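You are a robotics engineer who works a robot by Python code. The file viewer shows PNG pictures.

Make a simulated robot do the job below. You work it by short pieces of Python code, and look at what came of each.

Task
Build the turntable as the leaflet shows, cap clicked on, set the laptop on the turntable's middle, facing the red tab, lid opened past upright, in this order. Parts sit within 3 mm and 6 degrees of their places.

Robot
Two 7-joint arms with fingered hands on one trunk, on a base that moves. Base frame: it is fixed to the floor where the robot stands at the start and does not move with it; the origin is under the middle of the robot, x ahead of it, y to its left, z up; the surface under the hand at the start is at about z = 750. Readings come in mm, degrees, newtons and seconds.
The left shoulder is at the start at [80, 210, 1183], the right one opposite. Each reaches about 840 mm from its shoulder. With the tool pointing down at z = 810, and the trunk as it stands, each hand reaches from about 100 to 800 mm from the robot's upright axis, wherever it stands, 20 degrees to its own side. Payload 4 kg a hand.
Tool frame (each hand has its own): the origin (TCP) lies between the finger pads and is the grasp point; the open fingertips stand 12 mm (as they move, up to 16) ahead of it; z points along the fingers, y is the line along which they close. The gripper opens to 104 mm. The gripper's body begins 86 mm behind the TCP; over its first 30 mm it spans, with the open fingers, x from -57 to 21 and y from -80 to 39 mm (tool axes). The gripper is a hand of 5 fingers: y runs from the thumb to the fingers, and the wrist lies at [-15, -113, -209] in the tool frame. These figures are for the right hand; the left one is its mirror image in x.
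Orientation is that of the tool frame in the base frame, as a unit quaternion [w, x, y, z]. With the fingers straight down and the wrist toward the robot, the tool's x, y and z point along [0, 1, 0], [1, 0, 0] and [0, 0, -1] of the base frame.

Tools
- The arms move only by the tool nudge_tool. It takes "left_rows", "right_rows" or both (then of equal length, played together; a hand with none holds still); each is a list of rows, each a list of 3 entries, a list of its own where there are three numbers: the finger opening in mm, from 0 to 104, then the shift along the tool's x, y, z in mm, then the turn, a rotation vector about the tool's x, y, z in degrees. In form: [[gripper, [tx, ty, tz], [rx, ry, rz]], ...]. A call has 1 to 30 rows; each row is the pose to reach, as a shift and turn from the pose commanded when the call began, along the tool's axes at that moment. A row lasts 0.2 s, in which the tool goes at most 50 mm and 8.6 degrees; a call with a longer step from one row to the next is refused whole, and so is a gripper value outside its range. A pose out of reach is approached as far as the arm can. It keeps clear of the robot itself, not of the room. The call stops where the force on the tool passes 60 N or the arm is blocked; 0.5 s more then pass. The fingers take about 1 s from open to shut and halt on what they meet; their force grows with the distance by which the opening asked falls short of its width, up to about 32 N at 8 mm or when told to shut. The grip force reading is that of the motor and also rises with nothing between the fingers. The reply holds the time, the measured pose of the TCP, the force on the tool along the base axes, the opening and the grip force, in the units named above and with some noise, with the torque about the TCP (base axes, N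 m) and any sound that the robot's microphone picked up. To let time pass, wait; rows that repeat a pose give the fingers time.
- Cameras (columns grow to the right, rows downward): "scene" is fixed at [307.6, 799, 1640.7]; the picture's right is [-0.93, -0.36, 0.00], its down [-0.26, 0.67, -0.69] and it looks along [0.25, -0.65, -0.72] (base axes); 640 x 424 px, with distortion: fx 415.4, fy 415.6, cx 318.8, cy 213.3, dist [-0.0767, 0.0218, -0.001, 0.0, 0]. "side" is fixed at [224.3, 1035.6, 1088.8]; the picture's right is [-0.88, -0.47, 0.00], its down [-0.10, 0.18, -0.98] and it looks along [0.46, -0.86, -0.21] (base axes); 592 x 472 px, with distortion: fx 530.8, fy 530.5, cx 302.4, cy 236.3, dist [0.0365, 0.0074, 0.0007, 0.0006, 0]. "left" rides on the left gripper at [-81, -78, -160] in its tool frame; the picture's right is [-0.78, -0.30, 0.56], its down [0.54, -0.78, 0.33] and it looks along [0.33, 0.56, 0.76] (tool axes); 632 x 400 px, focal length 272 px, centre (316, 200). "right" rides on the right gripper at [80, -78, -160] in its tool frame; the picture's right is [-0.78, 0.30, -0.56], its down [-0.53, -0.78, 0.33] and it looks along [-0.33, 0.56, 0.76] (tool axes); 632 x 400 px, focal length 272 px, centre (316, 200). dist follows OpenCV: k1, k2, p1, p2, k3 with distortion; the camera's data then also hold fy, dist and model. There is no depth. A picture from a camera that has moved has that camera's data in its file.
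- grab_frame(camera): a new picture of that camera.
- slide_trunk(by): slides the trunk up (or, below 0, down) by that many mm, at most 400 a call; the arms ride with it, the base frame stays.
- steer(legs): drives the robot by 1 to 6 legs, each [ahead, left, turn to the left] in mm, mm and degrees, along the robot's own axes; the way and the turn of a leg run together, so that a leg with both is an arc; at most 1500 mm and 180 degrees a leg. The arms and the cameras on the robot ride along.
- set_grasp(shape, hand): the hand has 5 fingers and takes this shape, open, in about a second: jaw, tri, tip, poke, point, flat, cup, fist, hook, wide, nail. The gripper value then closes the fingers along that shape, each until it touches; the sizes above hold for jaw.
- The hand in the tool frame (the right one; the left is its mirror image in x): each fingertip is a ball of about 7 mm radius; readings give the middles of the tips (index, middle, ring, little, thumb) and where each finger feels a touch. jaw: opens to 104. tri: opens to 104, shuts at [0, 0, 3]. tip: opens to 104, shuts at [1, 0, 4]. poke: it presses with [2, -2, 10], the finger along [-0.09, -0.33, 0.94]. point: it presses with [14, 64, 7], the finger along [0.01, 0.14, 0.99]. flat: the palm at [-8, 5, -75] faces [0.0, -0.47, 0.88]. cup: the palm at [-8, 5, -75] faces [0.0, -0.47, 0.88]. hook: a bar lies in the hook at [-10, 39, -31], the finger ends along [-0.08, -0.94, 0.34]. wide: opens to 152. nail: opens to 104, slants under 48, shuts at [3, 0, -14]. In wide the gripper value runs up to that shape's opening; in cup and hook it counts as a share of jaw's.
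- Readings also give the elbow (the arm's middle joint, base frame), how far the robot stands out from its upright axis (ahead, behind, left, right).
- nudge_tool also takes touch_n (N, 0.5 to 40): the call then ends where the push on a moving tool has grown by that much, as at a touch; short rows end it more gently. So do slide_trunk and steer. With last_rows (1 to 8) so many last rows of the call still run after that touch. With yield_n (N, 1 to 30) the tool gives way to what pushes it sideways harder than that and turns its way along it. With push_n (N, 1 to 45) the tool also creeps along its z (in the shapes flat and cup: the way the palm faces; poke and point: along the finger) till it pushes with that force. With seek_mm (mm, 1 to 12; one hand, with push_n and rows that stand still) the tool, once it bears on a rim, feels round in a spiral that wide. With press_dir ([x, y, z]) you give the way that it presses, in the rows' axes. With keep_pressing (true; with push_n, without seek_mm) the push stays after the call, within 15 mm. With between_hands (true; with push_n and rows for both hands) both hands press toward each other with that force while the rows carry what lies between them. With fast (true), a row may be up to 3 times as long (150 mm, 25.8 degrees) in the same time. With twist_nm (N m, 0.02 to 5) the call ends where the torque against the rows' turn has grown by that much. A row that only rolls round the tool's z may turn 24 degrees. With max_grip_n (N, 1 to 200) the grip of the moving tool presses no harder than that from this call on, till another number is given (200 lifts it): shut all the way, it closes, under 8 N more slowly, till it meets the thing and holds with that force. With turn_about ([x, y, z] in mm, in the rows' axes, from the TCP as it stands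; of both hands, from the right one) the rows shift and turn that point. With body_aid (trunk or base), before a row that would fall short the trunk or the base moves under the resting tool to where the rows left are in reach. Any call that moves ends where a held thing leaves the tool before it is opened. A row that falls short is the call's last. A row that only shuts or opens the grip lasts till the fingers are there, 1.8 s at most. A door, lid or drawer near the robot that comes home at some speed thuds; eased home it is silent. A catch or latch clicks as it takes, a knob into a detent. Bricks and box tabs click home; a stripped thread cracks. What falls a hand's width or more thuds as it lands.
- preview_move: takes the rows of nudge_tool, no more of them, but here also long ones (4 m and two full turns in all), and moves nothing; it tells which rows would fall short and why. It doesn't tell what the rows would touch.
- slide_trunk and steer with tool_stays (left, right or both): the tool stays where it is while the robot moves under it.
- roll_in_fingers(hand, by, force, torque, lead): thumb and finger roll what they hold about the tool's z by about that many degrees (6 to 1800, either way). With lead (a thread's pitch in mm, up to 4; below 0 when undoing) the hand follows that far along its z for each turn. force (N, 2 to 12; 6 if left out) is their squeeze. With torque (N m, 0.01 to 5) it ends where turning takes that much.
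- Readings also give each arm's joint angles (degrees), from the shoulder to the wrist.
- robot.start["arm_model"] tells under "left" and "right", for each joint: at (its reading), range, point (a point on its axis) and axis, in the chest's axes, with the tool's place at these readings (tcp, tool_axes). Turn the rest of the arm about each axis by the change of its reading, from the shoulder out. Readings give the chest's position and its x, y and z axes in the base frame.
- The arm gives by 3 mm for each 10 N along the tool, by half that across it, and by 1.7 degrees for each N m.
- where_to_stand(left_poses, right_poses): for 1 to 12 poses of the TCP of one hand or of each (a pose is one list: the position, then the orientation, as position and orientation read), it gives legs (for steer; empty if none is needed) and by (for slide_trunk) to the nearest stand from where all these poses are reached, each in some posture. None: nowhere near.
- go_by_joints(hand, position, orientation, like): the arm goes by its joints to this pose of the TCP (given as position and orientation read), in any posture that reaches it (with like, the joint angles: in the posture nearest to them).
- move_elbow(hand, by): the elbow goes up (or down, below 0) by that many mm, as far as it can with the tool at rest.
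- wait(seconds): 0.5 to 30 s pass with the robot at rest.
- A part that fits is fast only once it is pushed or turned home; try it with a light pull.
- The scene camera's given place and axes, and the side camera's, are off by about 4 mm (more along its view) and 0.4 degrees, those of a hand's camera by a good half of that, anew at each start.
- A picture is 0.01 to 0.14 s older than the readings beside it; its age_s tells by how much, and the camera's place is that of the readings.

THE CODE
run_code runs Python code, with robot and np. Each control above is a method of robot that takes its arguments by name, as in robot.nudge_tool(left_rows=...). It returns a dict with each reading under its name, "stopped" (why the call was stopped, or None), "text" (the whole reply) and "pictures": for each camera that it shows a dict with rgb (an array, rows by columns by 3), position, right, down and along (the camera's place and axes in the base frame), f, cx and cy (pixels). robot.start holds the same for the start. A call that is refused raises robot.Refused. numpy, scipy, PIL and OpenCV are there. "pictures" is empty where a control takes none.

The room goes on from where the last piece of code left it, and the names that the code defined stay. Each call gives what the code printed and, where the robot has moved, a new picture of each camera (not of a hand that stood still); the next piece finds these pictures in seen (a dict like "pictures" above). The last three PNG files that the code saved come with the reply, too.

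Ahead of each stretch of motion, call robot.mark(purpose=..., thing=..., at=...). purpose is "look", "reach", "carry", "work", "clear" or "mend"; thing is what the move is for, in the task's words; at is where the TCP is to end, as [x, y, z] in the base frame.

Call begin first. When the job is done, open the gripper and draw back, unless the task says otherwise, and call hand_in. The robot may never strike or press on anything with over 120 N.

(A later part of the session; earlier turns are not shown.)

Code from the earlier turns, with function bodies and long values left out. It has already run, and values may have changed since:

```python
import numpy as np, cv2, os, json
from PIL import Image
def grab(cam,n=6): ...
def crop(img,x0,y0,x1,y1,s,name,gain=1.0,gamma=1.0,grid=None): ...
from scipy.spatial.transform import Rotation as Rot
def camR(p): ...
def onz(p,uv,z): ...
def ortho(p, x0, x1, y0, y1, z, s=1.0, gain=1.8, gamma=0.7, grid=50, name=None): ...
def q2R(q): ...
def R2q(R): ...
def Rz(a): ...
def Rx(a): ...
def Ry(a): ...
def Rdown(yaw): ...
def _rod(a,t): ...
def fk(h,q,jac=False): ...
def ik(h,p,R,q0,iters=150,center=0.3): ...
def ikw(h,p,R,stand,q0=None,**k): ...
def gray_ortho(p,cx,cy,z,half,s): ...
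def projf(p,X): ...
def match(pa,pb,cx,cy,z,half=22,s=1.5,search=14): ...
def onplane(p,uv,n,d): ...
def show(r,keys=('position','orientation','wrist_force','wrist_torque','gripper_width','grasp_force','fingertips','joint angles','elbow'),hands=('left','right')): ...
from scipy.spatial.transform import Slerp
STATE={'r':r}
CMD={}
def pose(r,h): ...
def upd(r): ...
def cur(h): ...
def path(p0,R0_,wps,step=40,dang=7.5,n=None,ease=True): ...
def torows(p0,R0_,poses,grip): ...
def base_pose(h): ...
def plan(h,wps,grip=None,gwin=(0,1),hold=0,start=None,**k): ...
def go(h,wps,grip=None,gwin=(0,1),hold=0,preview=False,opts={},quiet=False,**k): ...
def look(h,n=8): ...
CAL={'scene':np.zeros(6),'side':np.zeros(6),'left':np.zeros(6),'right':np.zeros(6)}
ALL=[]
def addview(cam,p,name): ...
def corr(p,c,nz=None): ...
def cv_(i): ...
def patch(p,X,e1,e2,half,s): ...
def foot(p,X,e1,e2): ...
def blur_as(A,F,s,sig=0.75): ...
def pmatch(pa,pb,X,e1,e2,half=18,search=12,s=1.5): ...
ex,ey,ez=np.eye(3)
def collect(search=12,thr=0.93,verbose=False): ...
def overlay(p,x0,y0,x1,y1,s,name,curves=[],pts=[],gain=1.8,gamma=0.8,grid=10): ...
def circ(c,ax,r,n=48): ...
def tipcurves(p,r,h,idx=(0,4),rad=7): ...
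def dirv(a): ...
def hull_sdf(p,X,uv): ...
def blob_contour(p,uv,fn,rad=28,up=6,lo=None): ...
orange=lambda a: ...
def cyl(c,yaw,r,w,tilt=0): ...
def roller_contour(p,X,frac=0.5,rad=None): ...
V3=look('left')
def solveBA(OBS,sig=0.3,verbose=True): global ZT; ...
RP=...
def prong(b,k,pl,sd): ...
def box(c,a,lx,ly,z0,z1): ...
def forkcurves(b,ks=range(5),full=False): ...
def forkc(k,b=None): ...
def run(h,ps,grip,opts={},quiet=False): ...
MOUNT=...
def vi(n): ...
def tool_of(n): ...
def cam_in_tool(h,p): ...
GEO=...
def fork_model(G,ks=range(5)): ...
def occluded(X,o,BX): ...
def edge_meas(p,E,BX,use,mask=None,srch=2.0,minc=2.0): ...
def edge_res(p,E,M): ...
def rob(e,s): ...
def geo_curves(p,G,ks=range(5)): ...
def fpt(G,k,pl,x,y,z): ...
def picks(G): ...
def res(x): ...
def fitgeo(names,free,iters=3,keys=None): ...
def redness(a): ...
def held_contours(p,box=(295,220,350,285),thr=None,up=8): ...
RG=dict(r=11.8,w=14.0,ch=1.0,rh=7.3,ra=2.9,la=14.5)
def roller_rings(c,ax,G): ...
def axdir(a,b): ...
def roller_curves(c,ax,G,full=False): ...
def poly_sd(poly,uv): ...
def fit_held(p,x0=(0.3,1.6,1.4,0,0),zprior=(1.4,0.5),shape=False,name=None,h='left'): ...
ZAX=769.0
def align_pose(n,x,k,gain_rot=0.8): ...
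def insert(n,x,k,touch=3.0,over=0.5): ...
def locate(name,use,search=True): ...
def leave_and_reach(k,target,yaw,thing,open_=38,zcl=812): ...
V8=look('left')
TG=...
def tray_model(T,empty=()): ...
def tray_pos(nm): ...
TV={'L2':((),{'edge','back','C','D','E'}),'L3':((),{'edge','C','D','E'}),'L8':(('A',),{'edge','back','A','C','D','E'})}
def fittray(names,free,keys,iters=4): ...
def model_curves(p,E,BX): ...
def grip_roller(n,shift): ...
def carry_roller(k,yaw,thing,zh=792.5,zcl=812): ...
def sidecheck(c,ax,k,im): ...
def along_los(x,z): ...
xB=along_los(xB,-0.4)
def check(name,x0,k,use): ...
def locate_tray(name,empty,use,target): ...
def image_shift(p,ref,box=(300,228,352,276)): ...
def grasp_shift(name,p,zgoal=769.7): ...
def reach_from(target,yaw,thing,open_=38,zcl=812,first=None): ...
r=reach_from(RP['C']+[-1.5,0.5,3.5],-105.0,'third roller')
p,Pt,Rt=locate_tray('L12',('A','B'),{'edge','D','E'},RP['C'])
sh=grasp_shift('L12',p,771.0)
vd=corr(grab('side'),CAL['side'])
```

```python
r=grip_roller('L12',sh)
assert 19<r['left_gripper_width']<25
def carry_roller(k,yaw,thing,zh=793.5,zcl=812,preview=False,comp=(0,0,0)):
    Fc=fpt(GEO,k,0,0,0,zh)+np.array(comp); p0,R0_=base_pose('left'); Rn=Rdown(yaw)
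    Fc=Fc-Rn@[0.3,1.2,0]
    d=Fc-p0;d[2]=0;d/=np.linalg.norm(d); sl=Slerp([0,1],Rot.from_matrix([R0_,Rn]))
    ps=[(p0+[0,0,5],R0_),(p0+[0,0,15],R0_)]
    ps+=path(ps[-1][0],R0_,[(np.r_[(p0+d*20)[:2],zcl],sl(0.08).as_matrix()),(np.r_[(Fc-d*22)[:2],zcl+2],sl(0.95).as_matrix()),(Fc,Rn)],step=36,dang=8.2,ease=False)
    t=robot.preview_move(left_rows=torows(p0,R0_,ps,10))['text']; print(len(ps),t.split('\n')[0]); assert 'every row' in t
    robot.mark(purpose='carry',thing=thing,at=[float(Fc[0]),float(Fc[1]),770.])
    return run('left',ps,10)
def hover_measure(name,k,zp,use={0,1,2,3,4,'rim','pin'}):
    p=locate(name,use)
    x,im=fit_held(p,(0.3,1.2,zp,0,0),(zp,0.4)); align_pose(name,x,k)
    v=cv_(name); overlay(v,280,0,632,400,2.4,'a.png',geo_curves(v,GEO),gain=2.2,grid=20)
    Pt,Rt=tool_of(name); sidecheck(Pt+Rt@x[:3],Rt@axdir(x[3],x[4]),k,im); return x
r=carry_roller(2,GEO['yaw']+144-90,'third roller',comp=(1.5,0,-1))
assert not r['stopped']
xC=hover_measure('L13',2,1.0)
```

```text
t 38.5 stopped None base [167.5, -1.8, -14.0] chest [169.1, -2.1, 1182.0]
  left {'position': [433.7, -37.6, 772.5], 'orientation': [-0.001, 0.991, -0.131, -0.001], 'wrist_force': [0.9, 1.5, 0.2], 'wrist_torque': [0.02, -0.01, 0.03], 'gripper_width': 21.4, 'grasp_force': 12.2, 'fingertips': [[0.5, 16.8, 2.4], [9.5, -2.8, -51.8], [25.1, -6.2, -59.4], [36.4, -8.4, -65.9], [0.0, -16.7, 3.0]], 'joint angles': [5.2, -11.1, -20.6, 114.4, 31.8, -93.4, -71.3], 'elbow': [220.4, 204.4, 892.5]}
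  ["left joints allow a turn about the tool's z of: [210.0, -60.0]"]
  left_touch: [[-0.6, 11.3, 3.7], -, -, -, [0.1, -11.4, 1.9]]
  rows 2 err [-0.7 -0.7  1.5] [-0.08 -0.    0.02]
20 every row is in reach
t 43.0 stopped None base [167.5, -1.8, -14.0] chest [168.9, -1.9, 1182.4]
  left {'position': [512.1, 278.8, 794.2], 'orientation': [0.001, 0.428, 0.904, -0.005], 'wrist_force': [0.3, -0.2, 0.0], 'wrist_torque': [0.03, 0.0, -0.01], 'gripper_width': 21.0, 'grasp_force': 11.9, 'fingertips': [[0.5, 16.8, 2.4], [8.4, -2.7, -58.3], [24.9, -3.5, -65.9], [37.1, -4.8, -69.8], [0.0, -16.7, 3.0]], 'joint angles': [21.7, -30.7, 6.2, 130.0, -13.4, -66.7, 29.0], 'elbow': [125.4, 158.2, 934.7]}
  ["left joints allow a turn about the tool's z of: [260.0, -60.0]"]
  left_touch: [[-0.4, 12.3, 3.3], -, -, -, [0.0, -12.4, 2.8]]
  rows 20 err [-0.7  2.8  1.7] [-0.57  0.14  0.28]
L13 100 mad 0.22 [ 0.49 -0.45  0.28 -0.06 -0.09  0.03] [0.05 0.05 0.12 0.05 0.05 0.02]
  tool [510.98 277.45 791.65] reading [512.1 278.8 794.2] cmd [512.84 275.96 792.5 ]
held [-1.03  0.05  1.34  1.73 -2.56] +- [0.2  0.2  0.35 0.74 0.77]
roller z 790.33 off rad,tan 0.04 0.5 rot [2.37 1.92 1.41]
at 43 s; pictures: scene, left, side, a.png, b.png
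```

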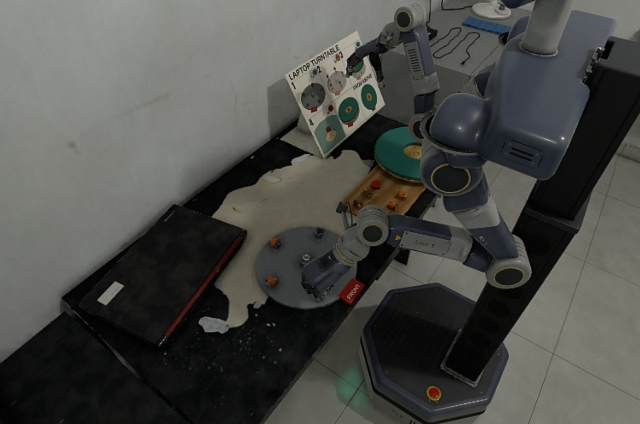

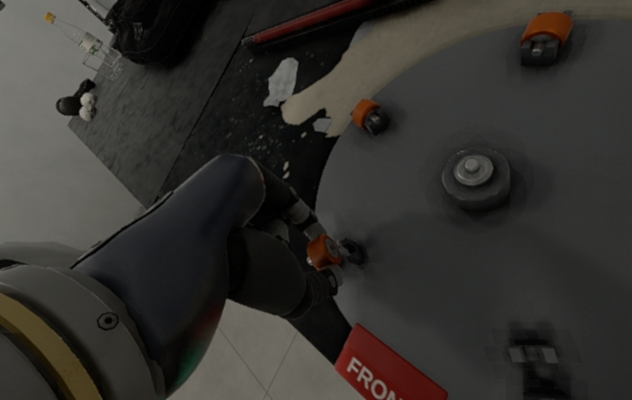

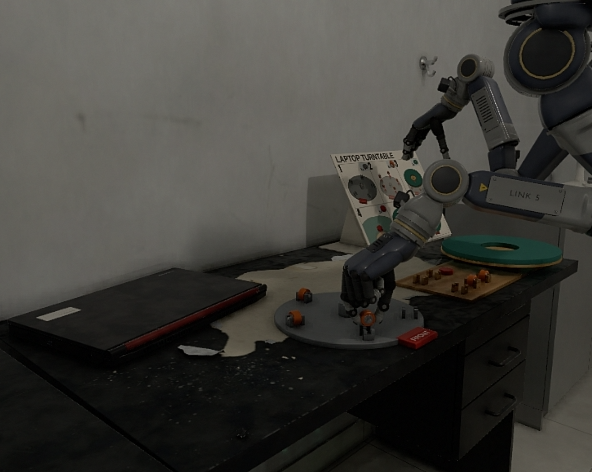

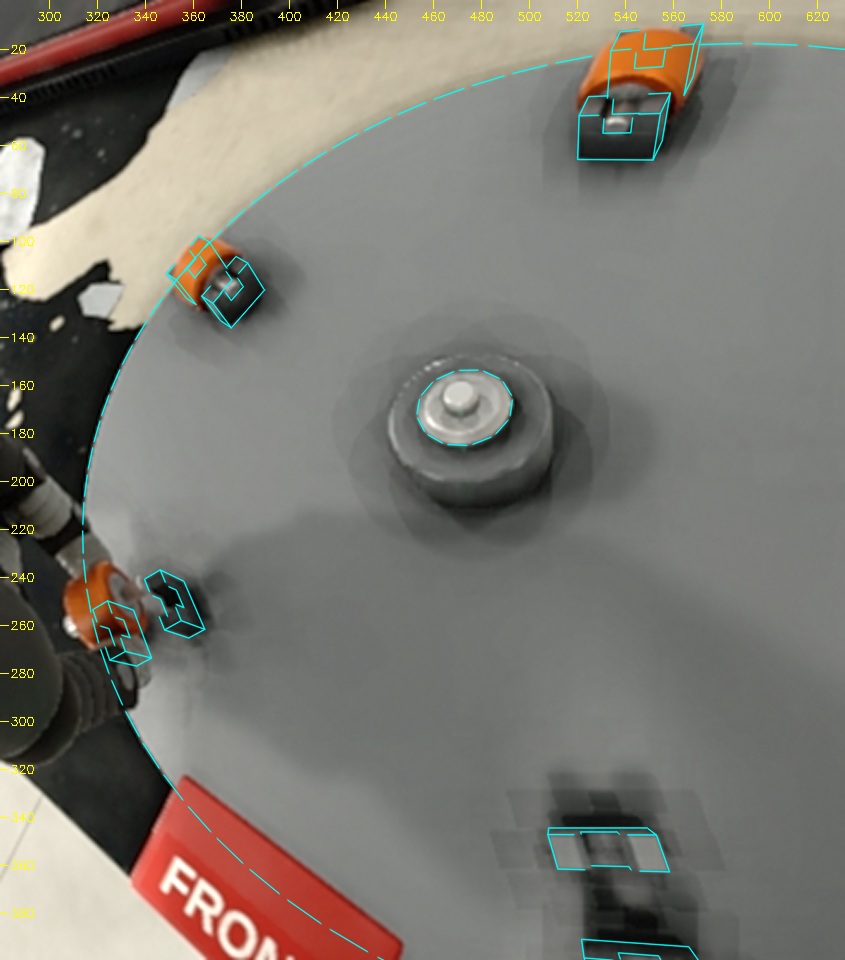

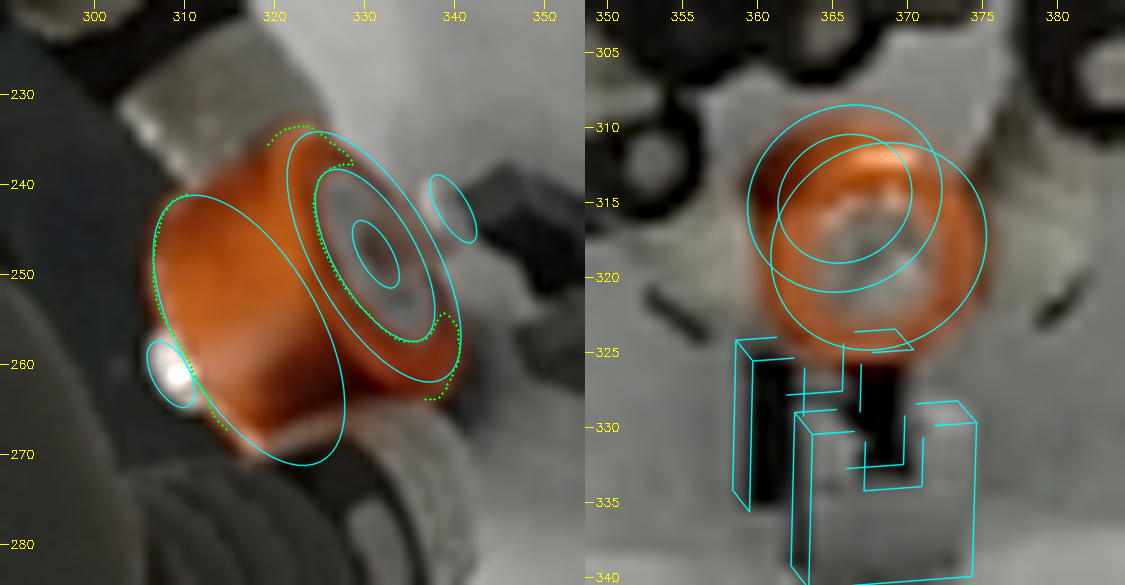

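```python
xC=along_los(xC,2.1)
r=insert('L13',xC,2,touch=4.5,over=0.2)
x=check('L14',xC,2,{0,1,3,4,'rim','pin'})
```

```text
roller z 789.56 off rad,tan 0.42 0.14 rot [2.37 1.92 1.41]
t 46.1 stopped None base [167.5, -1.9, -14.0] chest [168.9, -1.9, 1182.4]
  left {'position': [511.8, 276.2, 773.7], 'orientation': [-0.016, 0.421, 0.907, 0.008], 'wrist_force': [1.6, 1.0, 1.0], 'wrist_torque': [-0.01, -0.01, -0.05], 'gripper_width': 21.2, 'grasp_force': 12.3, 'fingertips': [[0.2, 16.9, 2.8], [8.4, -2.7, -58.3], [24.9, -3.5, -65.9], [37.1, -4.8, -69.8], [0.1, -16.4, 2.5]], 'joint angles': [21.6, -31.1, 2.6, 126.4, -20.2, -64.5, 34.0], 'elbow': [127.7, 159.8, 936.4]}
  ["left joints allow a turn about the tool's z of: [260.0, -60.0]"]
  left_touch: [[-0.4, 13.4, 3.7], -, -, -, [0.2, -10.7, 2.0]]
  rows 11 err [ 0.4 -0.9  2.8] [ 0.46 -0.4  -0.28]
  sank by readings 20.5 wanted 20.6
L14 79 mad 0.24 [ 0.24 -1.49 -0.53 -0.04 -0.06  0.03] [0.05 0.05 0.1  0.04 0.04 0.02]
  tool [510.82 275.7  772.28] reading [511.8 276.2 773.7] cmd [511.4  277.13 770.93]
held [-1.27  0.74  2.17  3.03 -9.51] +- [0.28 0.25 0.39 1.02 1.02]
roller z 770.07 off rad,tan -1.35 1.0 rot [5.85 4.75 1.76]
at 46 s; pictures: scene, left, side, a.png, b.png
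```

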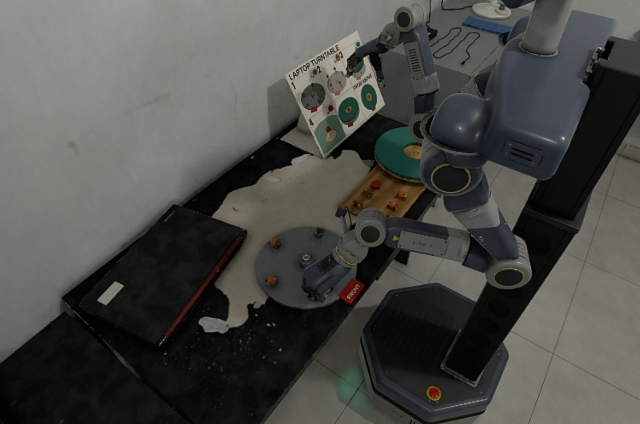

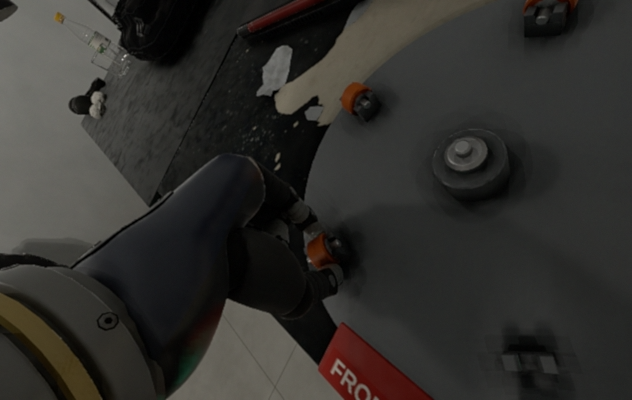

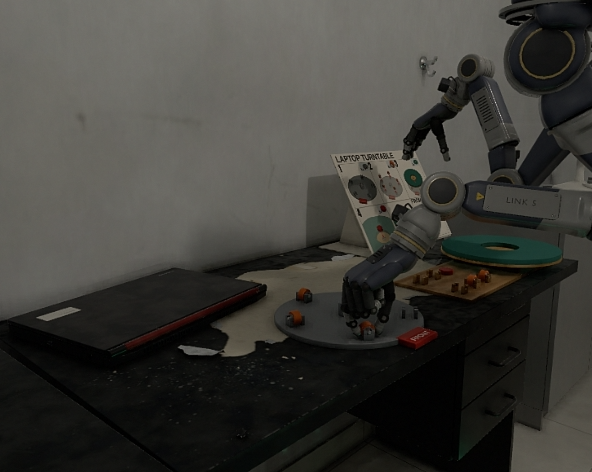

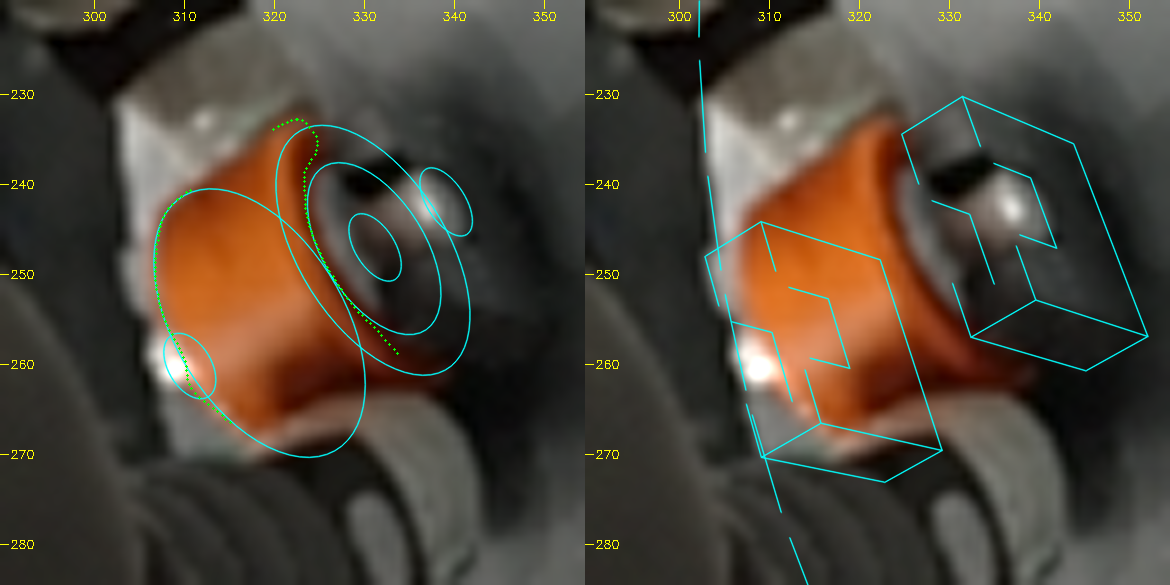

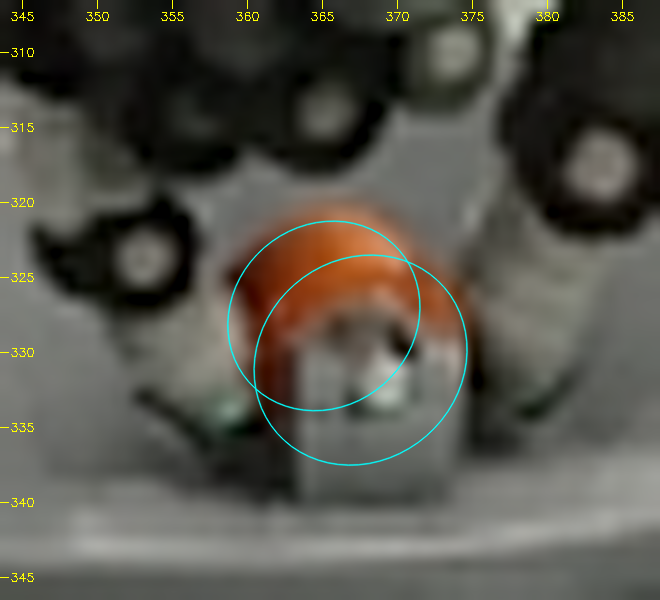

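```python
def release_and_reach(n,target,yaw,thing,open_=38,zcl=812):
    CMD['left']=tool_of(n); p0,R0_=CMD['left']
    robot.mark(purpose='clear',thing='roller',at=[float(p0[0]),float(p0[1]),float(p0[2])+8])
    r=run('left',[(p0,R0_),(p0+[0,0,2],R0_),(p0+[0,0,8],R0_)],[30,open_,open_],quiet=True)
    if r['stopped']: show(r,hands=('left',)); return r
    p0,R0_=CMD['left']; robot.mark(purpose='reach',thing=thing,at=[float(a) for a in target])
    d=target-p0; d[2]=0; d/=np.linalg.norm(d); Rn=Rdown(yaw); sl=Slerp([0,1],Rot.from_matrix([R0_,Rn]))
    ps=[(p0+[0,0,14],R0_)]
    ps+=path(ps[-1][0],R0_,[(np.r_[(p0+d*25)[:2],zcl+4],sl(0.10).as_matrix()),(np.r_[(target-d*14)[:2],zcl+2],sl(0.97).as_matrix()),(target+[0,0,22],Rn)],step=38,dang=8.2,ease=False)
    ps+=[(target+[0,0,8],Rn),(target,Rn)]
    return run('left',ps,open_)
r=release_and_reach('L14',RP['D']+[-0.6,0,3.8],-105.0,'fourth roller')
assert not r['stopped']
p,Pt,Rt=locate_tray('L15',('A','B','C'),{'edge','C','E'},RP['D']); sh=grasp_shift('L15',p,770.7)
vd=corr(grab('side'),CAL['side']); overlay(vd,265,275,445,355,7,'b.png',geo_curves(vd,GEO,[3,4]),gain=2.2)
```

```text
t 52.5 stopped None base [167.5, -1.8, -14.0] chest [169.2, -2.5, 1182.4]
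  left {'position': [420.4, -89.2, 771.5], 'orientation': [-0.001, 0.991, -0.13, -0.004], 'wrist_force': [0.1, -0.3, 0.1], 'wrist_torque': [-0.01, -0.02, 0.03], 'gripper_width': 38.5, 'grasp_force': 0.1, 'fingertips': [[-0.5, 25.6, 4.8], [7.9, -4.5, -48.2], [25.3, -6.7, -55.6], [35.6, -7.7, -62.0], [0.6, -26.5, 3.1]], 'joint angles': [-34.0, -5.7, 2.9, 110.1, 31.9, -84.8, -57.0], 'elbow': [264.0, 219.1, 886.9]}
  ["left joints allow a turn about the tool's z of: [50.0, -120.0]"]
  rows 21 err [ 1.8  1.2 -0.3] [0.17 0.44 0.05]
L15 46 mad 0.16 [ 1.18 -0.43  0.22 -0.05  0.02  0.03] [0.09 0.06 0.21] [421.25 -89.8  769.08]
  tool [421.25 -89.8  769.08] reading [420.4 -89.2 771.5] cam [420.08 -89.36 768.86] cmd [418.6 -90.4 771.8]
  image shift [-0.25 -2.5 ] 0.86 tool shift [-1.28  0.98 -1.62]
at 52 s; pictures: scene, left, side, a.png, b.png
```

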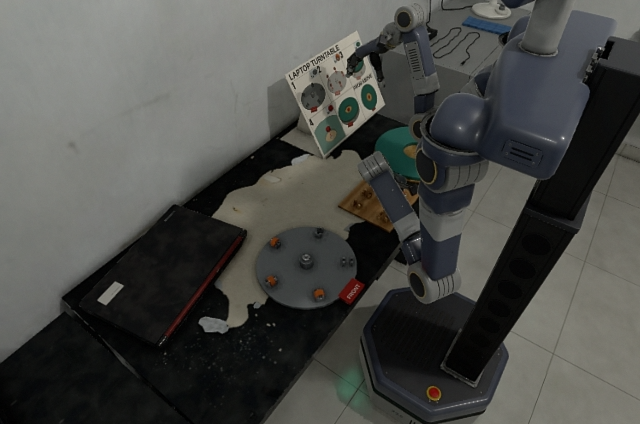

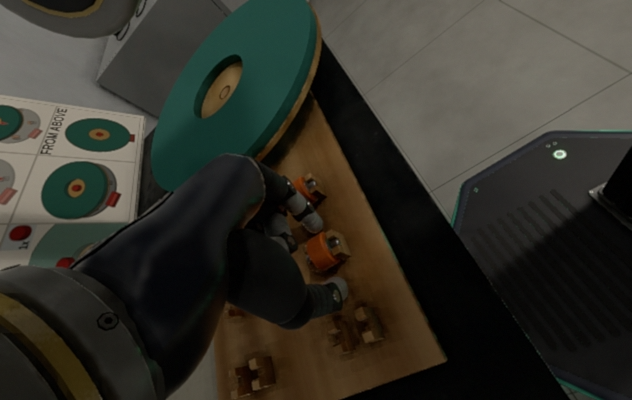

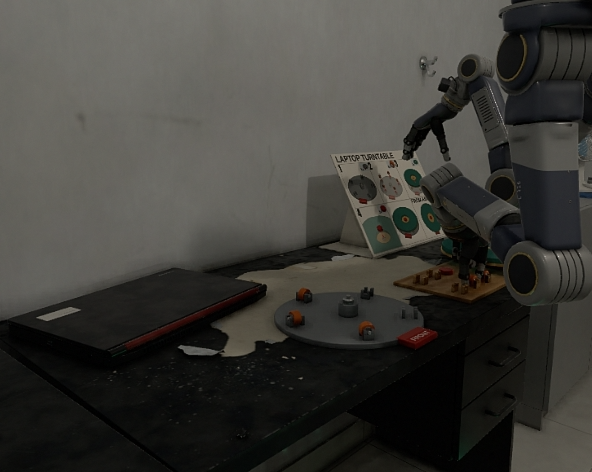

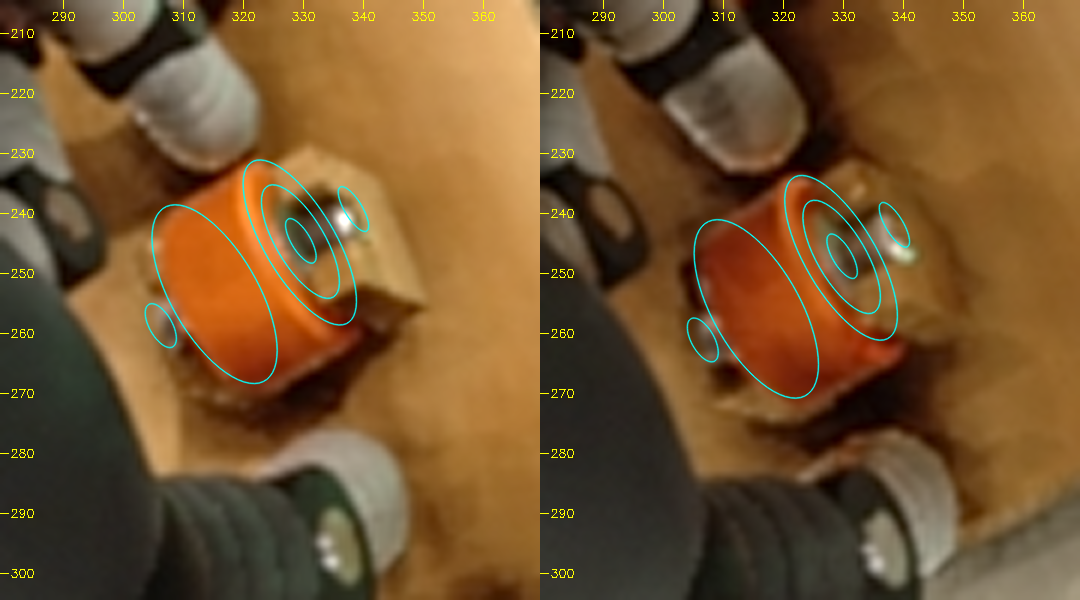

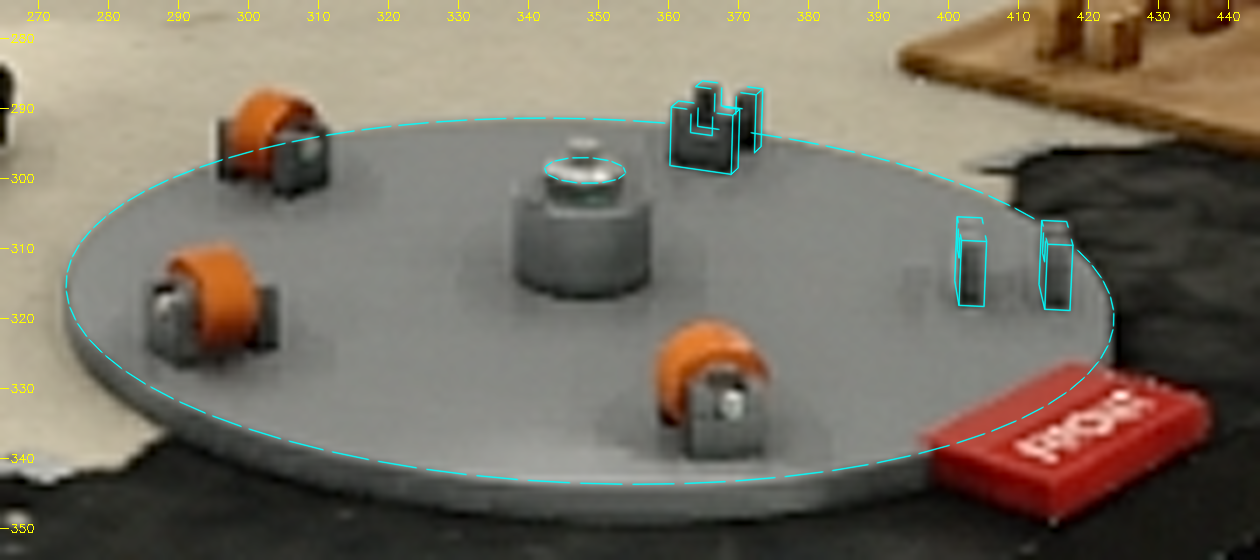

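```python
r=grip_roller('L15',sh)
assert 19<r['left_gripper_width']<25
r=carry_roller(3,GEO['yaw']+216+90-360,'fourth roller',comp=(1,0,-1))
assert not r['stopped']
xD=hover_measure('L16',3,1.3)
```

```text
t 53.7 stopped None base [167.5, -1.8, -14.0] chest [169.2, -2.4, 1182.4]
  left {'position': [418.9, -89.6, 773.0], 'orientation': [-0.001, 0.991, -0.13, -0.003], 'wrist_force': [0.3, 0.0, 0.0], 'wrist_torque': [0.0, -0.01, 0.02], 'gripper_width': 21.7, 'grasp_force': 12.2, 'fingertips': [[-0.3, 16.7, 2.9], [8.3, -4.0, -52.1], [25.1, -6.6, -60.1], [36.1, -8.4, -65.7], [-0.1, -17.4, 2.2]], 'joint angles': [-34.2, -5.7, 2.6, 110.6, 31.7, -84.8, -56.4], 'elbow': [260.4, 221.2, 887.9]}
  ["left joints allow a turn about the tool's z of: [50.0, -120.0]"]
  left_touch: [[0.1, 12.3, 2.7], -, -, -, [-0.2, -12.5, 2.4]]
  rows 2 err [-0.9  0.8  2.3] [ 0.   -0.2  -0.05]
10 every row is in reach
t 56.3 stopped None base [167.5, -1.9, -14.0] chest [168.9, -2.0, 1181.6]
  left {'position': [477.5, 155.2, 797.1], 'orientation': [-0.001, 0.984, 0.18, 0.002], 'wrist_force': [0.8, -0.2, -0.4], 'wrist_torque': [-0.01, 0.01, 0.04], 'gripper_width': 22.3, 'grasp_force': 11.8, 'fingertips': [[0.7, 15.6, 3.1], [8.1, -3.3, -58.1], [25.6, -4.3, -65.3], [37.4, -5.4, -70.6], [-0.1, -17.4, 2.2]], 'joint angles': [-8.7, -23.9, 38.6, 123.8, 51.5, -94.5, -72.8], 'elbow': [167.4, 223.3, 917.3]}
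  ["left joints allow a turn about the tool's z of: [100.0, -50.0]"]
  left_touch: [[-0.1, 11.6, 2.7], -, -, -, [-1.3, -12.2, 2.6]]
  rows 10 err [-2.1  0.   4.6] [ 0.15 -0.2  -0.31]
L16 29 mad 0.18 [ 0.39  1.83 -1.33  0.   -0.    0.08] [0.16 0.15 0.35 0.09 0.09 0.07]
  tool [476.98 155.59 794.93] reading [477.5 155.2 797.1] cmd [479.58 155.19 792.5 ]
held [ 0.26  0.37  1.83 -1.14 -2.24] +- [0.18 0.2  0.36 0.55 0.51]
roller z 793.09 off rad,tan 1.4 -1.78 rot [ 0.76 -1.99 -0.83]
at 56 s; pictures: scene, left, side, a.png, b.png
```

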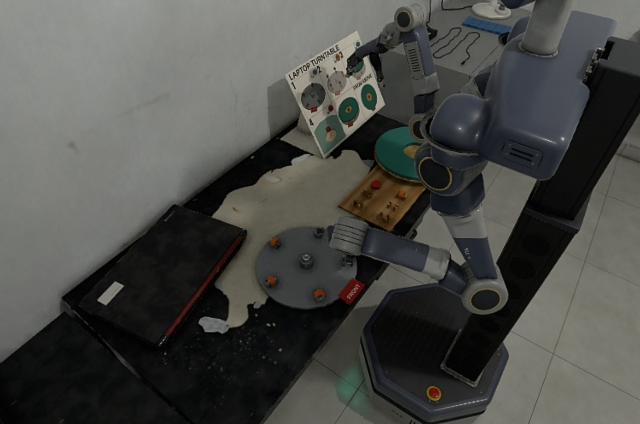

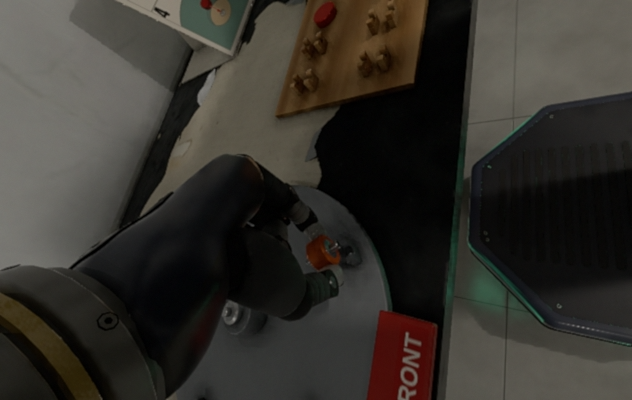

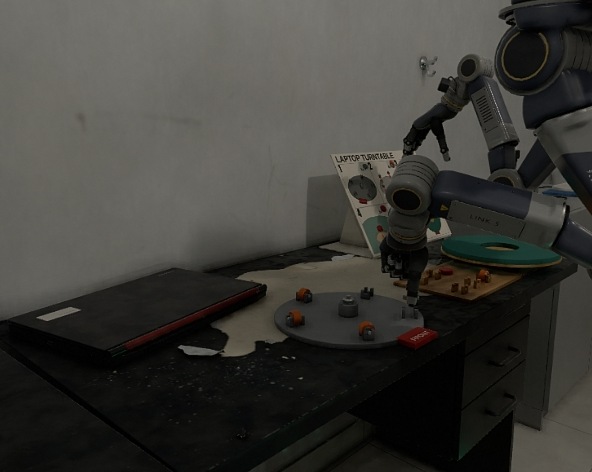

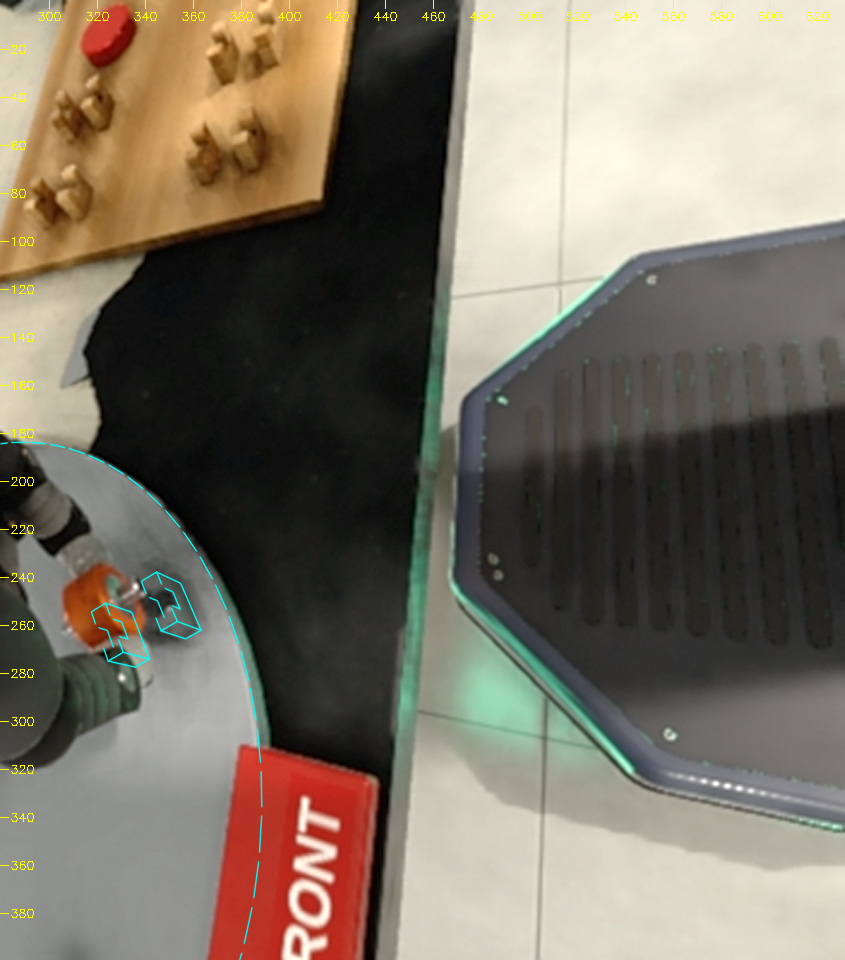

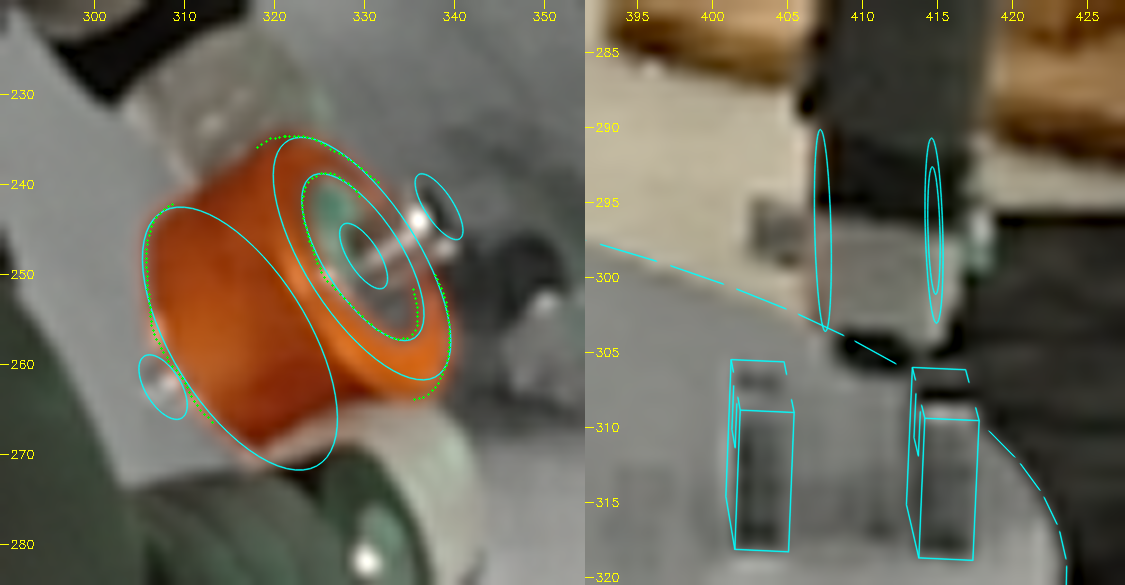

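```python
r=insert('L16',xD,3,touch=4.5,over=0.3)
x=check('L17',xD,3,{'rim','pin',3})
```

```text
roller z 793.09 off rad,tan 1.4 -1.78 rot [ 0.76 -1.99 -0.83]
t 59.0 stopped None base [167.5, -1.9, -14.0] chest [168.9, -1.9, 1181.6]
  left {'position': [479.4, 153.4, 773.6], 'orientation': [-0.004, 0.984, 0.175, 0.014], 'wrist_force': [0.5, 0.0, 0.9], 'wrist_torque': [0.02, 0.01, -0.01], 'gripper_width': 8.3, 'grasp_force': 2.9, 'fingertips': [[-1.4, 6.8, 3.4], [9.3, -4.1, -54.6], [25.0, -6.8, -60.9], [35.9, -8.0, -66.7], [0.2, -6.1, 1.0]], 'joint angles': [-8.5, -26.5, 35.2, 120.5, 50.7, -87.6, -76.2], 'elbow': [156.7, 230.0, 921.7]}
  ["left joints allow a turn about the tool's z of: [100.0, -50.0]", 'heard: thud']
  rows 11 err [ 0.5 -1.   3.1] [0.09 0.19 0.1 ]
  sank by readings 23.5 wanted 24.1
L17 14 mad 0.16 [-0.15 -0.65 -0.62  0.   -0.    0.04] [0.41 0.35 0.84 0.09 0.09 0.08]
  tool [479.32 154.05 769.13] reading [479.4 153.4 773.6] cmd [478.87 154.42 770.52]
Traceback (most recent call last):
  File "code43", line 3, in <module>
    x=check('L17',xD,3,{'rim','pin',3})
  File "code36", line 6, in check
    p=locate(name,use); x,im=fit_held(p,x0,(x0[2],0.4)); align_pose(name,x,k)
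                             ~~~~~~~~^^^^^^^^^^^^^^^^^^
  File "code30", line 7, in fit_held
    ct=cam_in_tool(h,p); con=held_contours(p); x=np.array(x0,float); G=dict(RG)
                             ~~~~~~~~~~~~~^^^
  File "code29", line 11, in held_contours
    return np.vstack([((c.reshape(-1,2)+0.5)/up-0.5+[x0,y0])[::4] for c in cs if len(c)>20*up])
           ~~~~~~~~~^^^^^^^^^^^^^^^^^^^^^^^^^^^^^^^^^^^^^^^^^^^^^^^^^^^^^^^^^^^^^^^^^^^^^^^^^^^
ValueError: need at least one array to concatenate
at 60 s; pictures: scene, left, side
```

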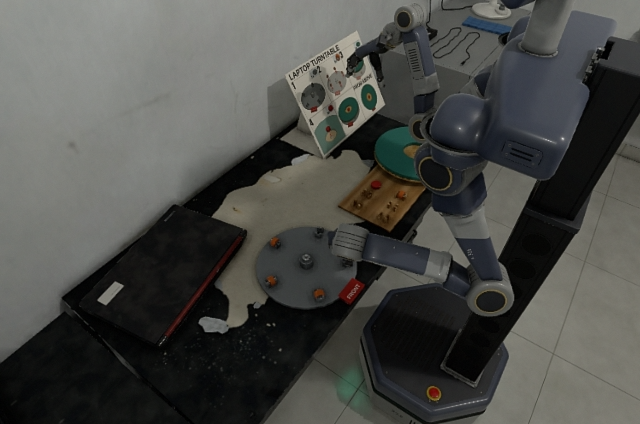

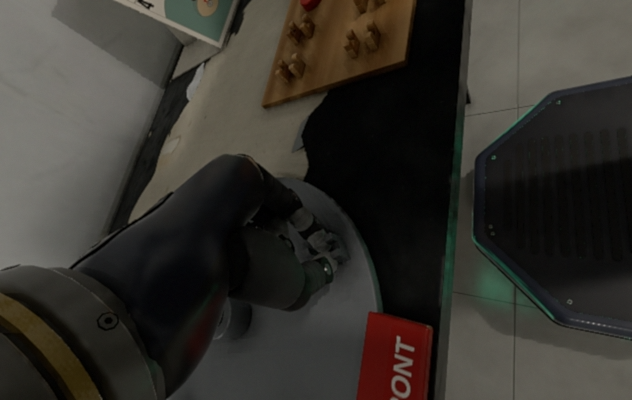

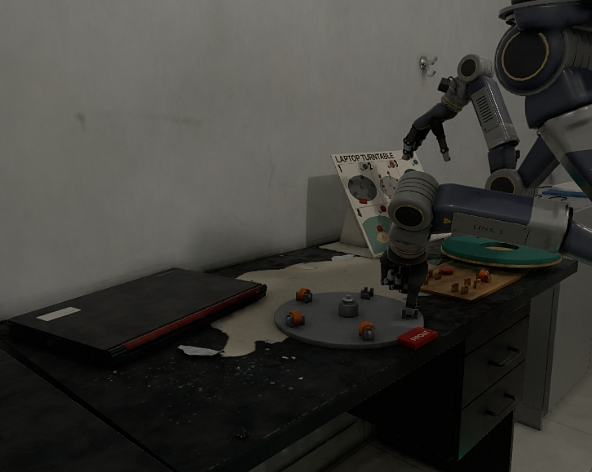

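```python
Gs={c:grab(c,8) for c in ['scene','side','left','right']}
crop(Gs['scene']['rgb'],0,0,640,424,2.2,'a.png',2.0,0.7)
crop(Gs['side']['rgb'],0,120,592,472,2.4,'b.png',2.2,0.7)
a=crop(Gs['left']['rgb'],0,0,632,400,1.6,'c.png',2.2,0.7); b=crop(Gs['right']['rgb'],0,0,632,400,1.6,'c.png',2.2,0.7)
Image.fromarray(np.vstack([a,b])).save('c.png')
print(STATE['r']['text'])
```

```text
time: 59.0
left_position: [479.4, 153.4, 773.6]
left_orientation: [-0.004, 0.984, 0.175, 0.014]
left_wrist_force: [0.5, 0.0, 0.9]
left_wrist_torque: [0.02, 0.01, -0.01]
left_gripper_width: 8.3
left_grasp_force: 2.9
left_shape: tip
left_fingertips: [[-1.4, 6.8, 3.4], [9.3, -4.1, -54.6], [25.0, -6.8, -60.9], [35.9, -8.0, -66.7], [0.2, -6.1, 1.0]]
left_joint angles: [-8.5, -26.5, 35.2, 120.5, 50.7, -87.6, -76.2]
left_elbow: [156.7, 230.0, 921.7]
right_position: [600.3, -349.9, 1010.9]
right_orientation: [-0.001, 0.788, 0.616, -0.001]
right_wrist_force: [-1.5, -0.1, -0.4]
right_wrist_torque: [-0.01, 0.0, -0.02]
right_gripper_width: 103.7
right_grasp_force: 0.0
right_shape: jaw
right_fingertips: [[5.6, 58.4, 3.0], [-10.6, 58.7, 3.8], [-27.6, 59.0, 0.1], [-42.9, 57.1, -19.6], [0.1, -59.6, 2.1]]
right_joint angles: [1.6, 42.7, 6.8, 109.4, 0.3, -115.2, -7.9]
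right_elbow: [377.6, -271.7, 949.1]
left joints allow a turn about the tool's z of: [100.0, -50.0]
trunk travel left (down, up): [-558.0, 282.0]
robot x, y, heading: [167.5, -1.9, -14.0]
stands out: [580.0, 270.0, 382.0, 296.0]
chest position: [168.9, -1.9, 1181.6]
chest axes: [[0.9702, -0.2422, -0.0017], [0.2422, 0.9702, -0.0001], [0.0016, -0.0003, 1.0]]
heard: thud
at 65 s; pictures: a.png, b.png, c.png
```

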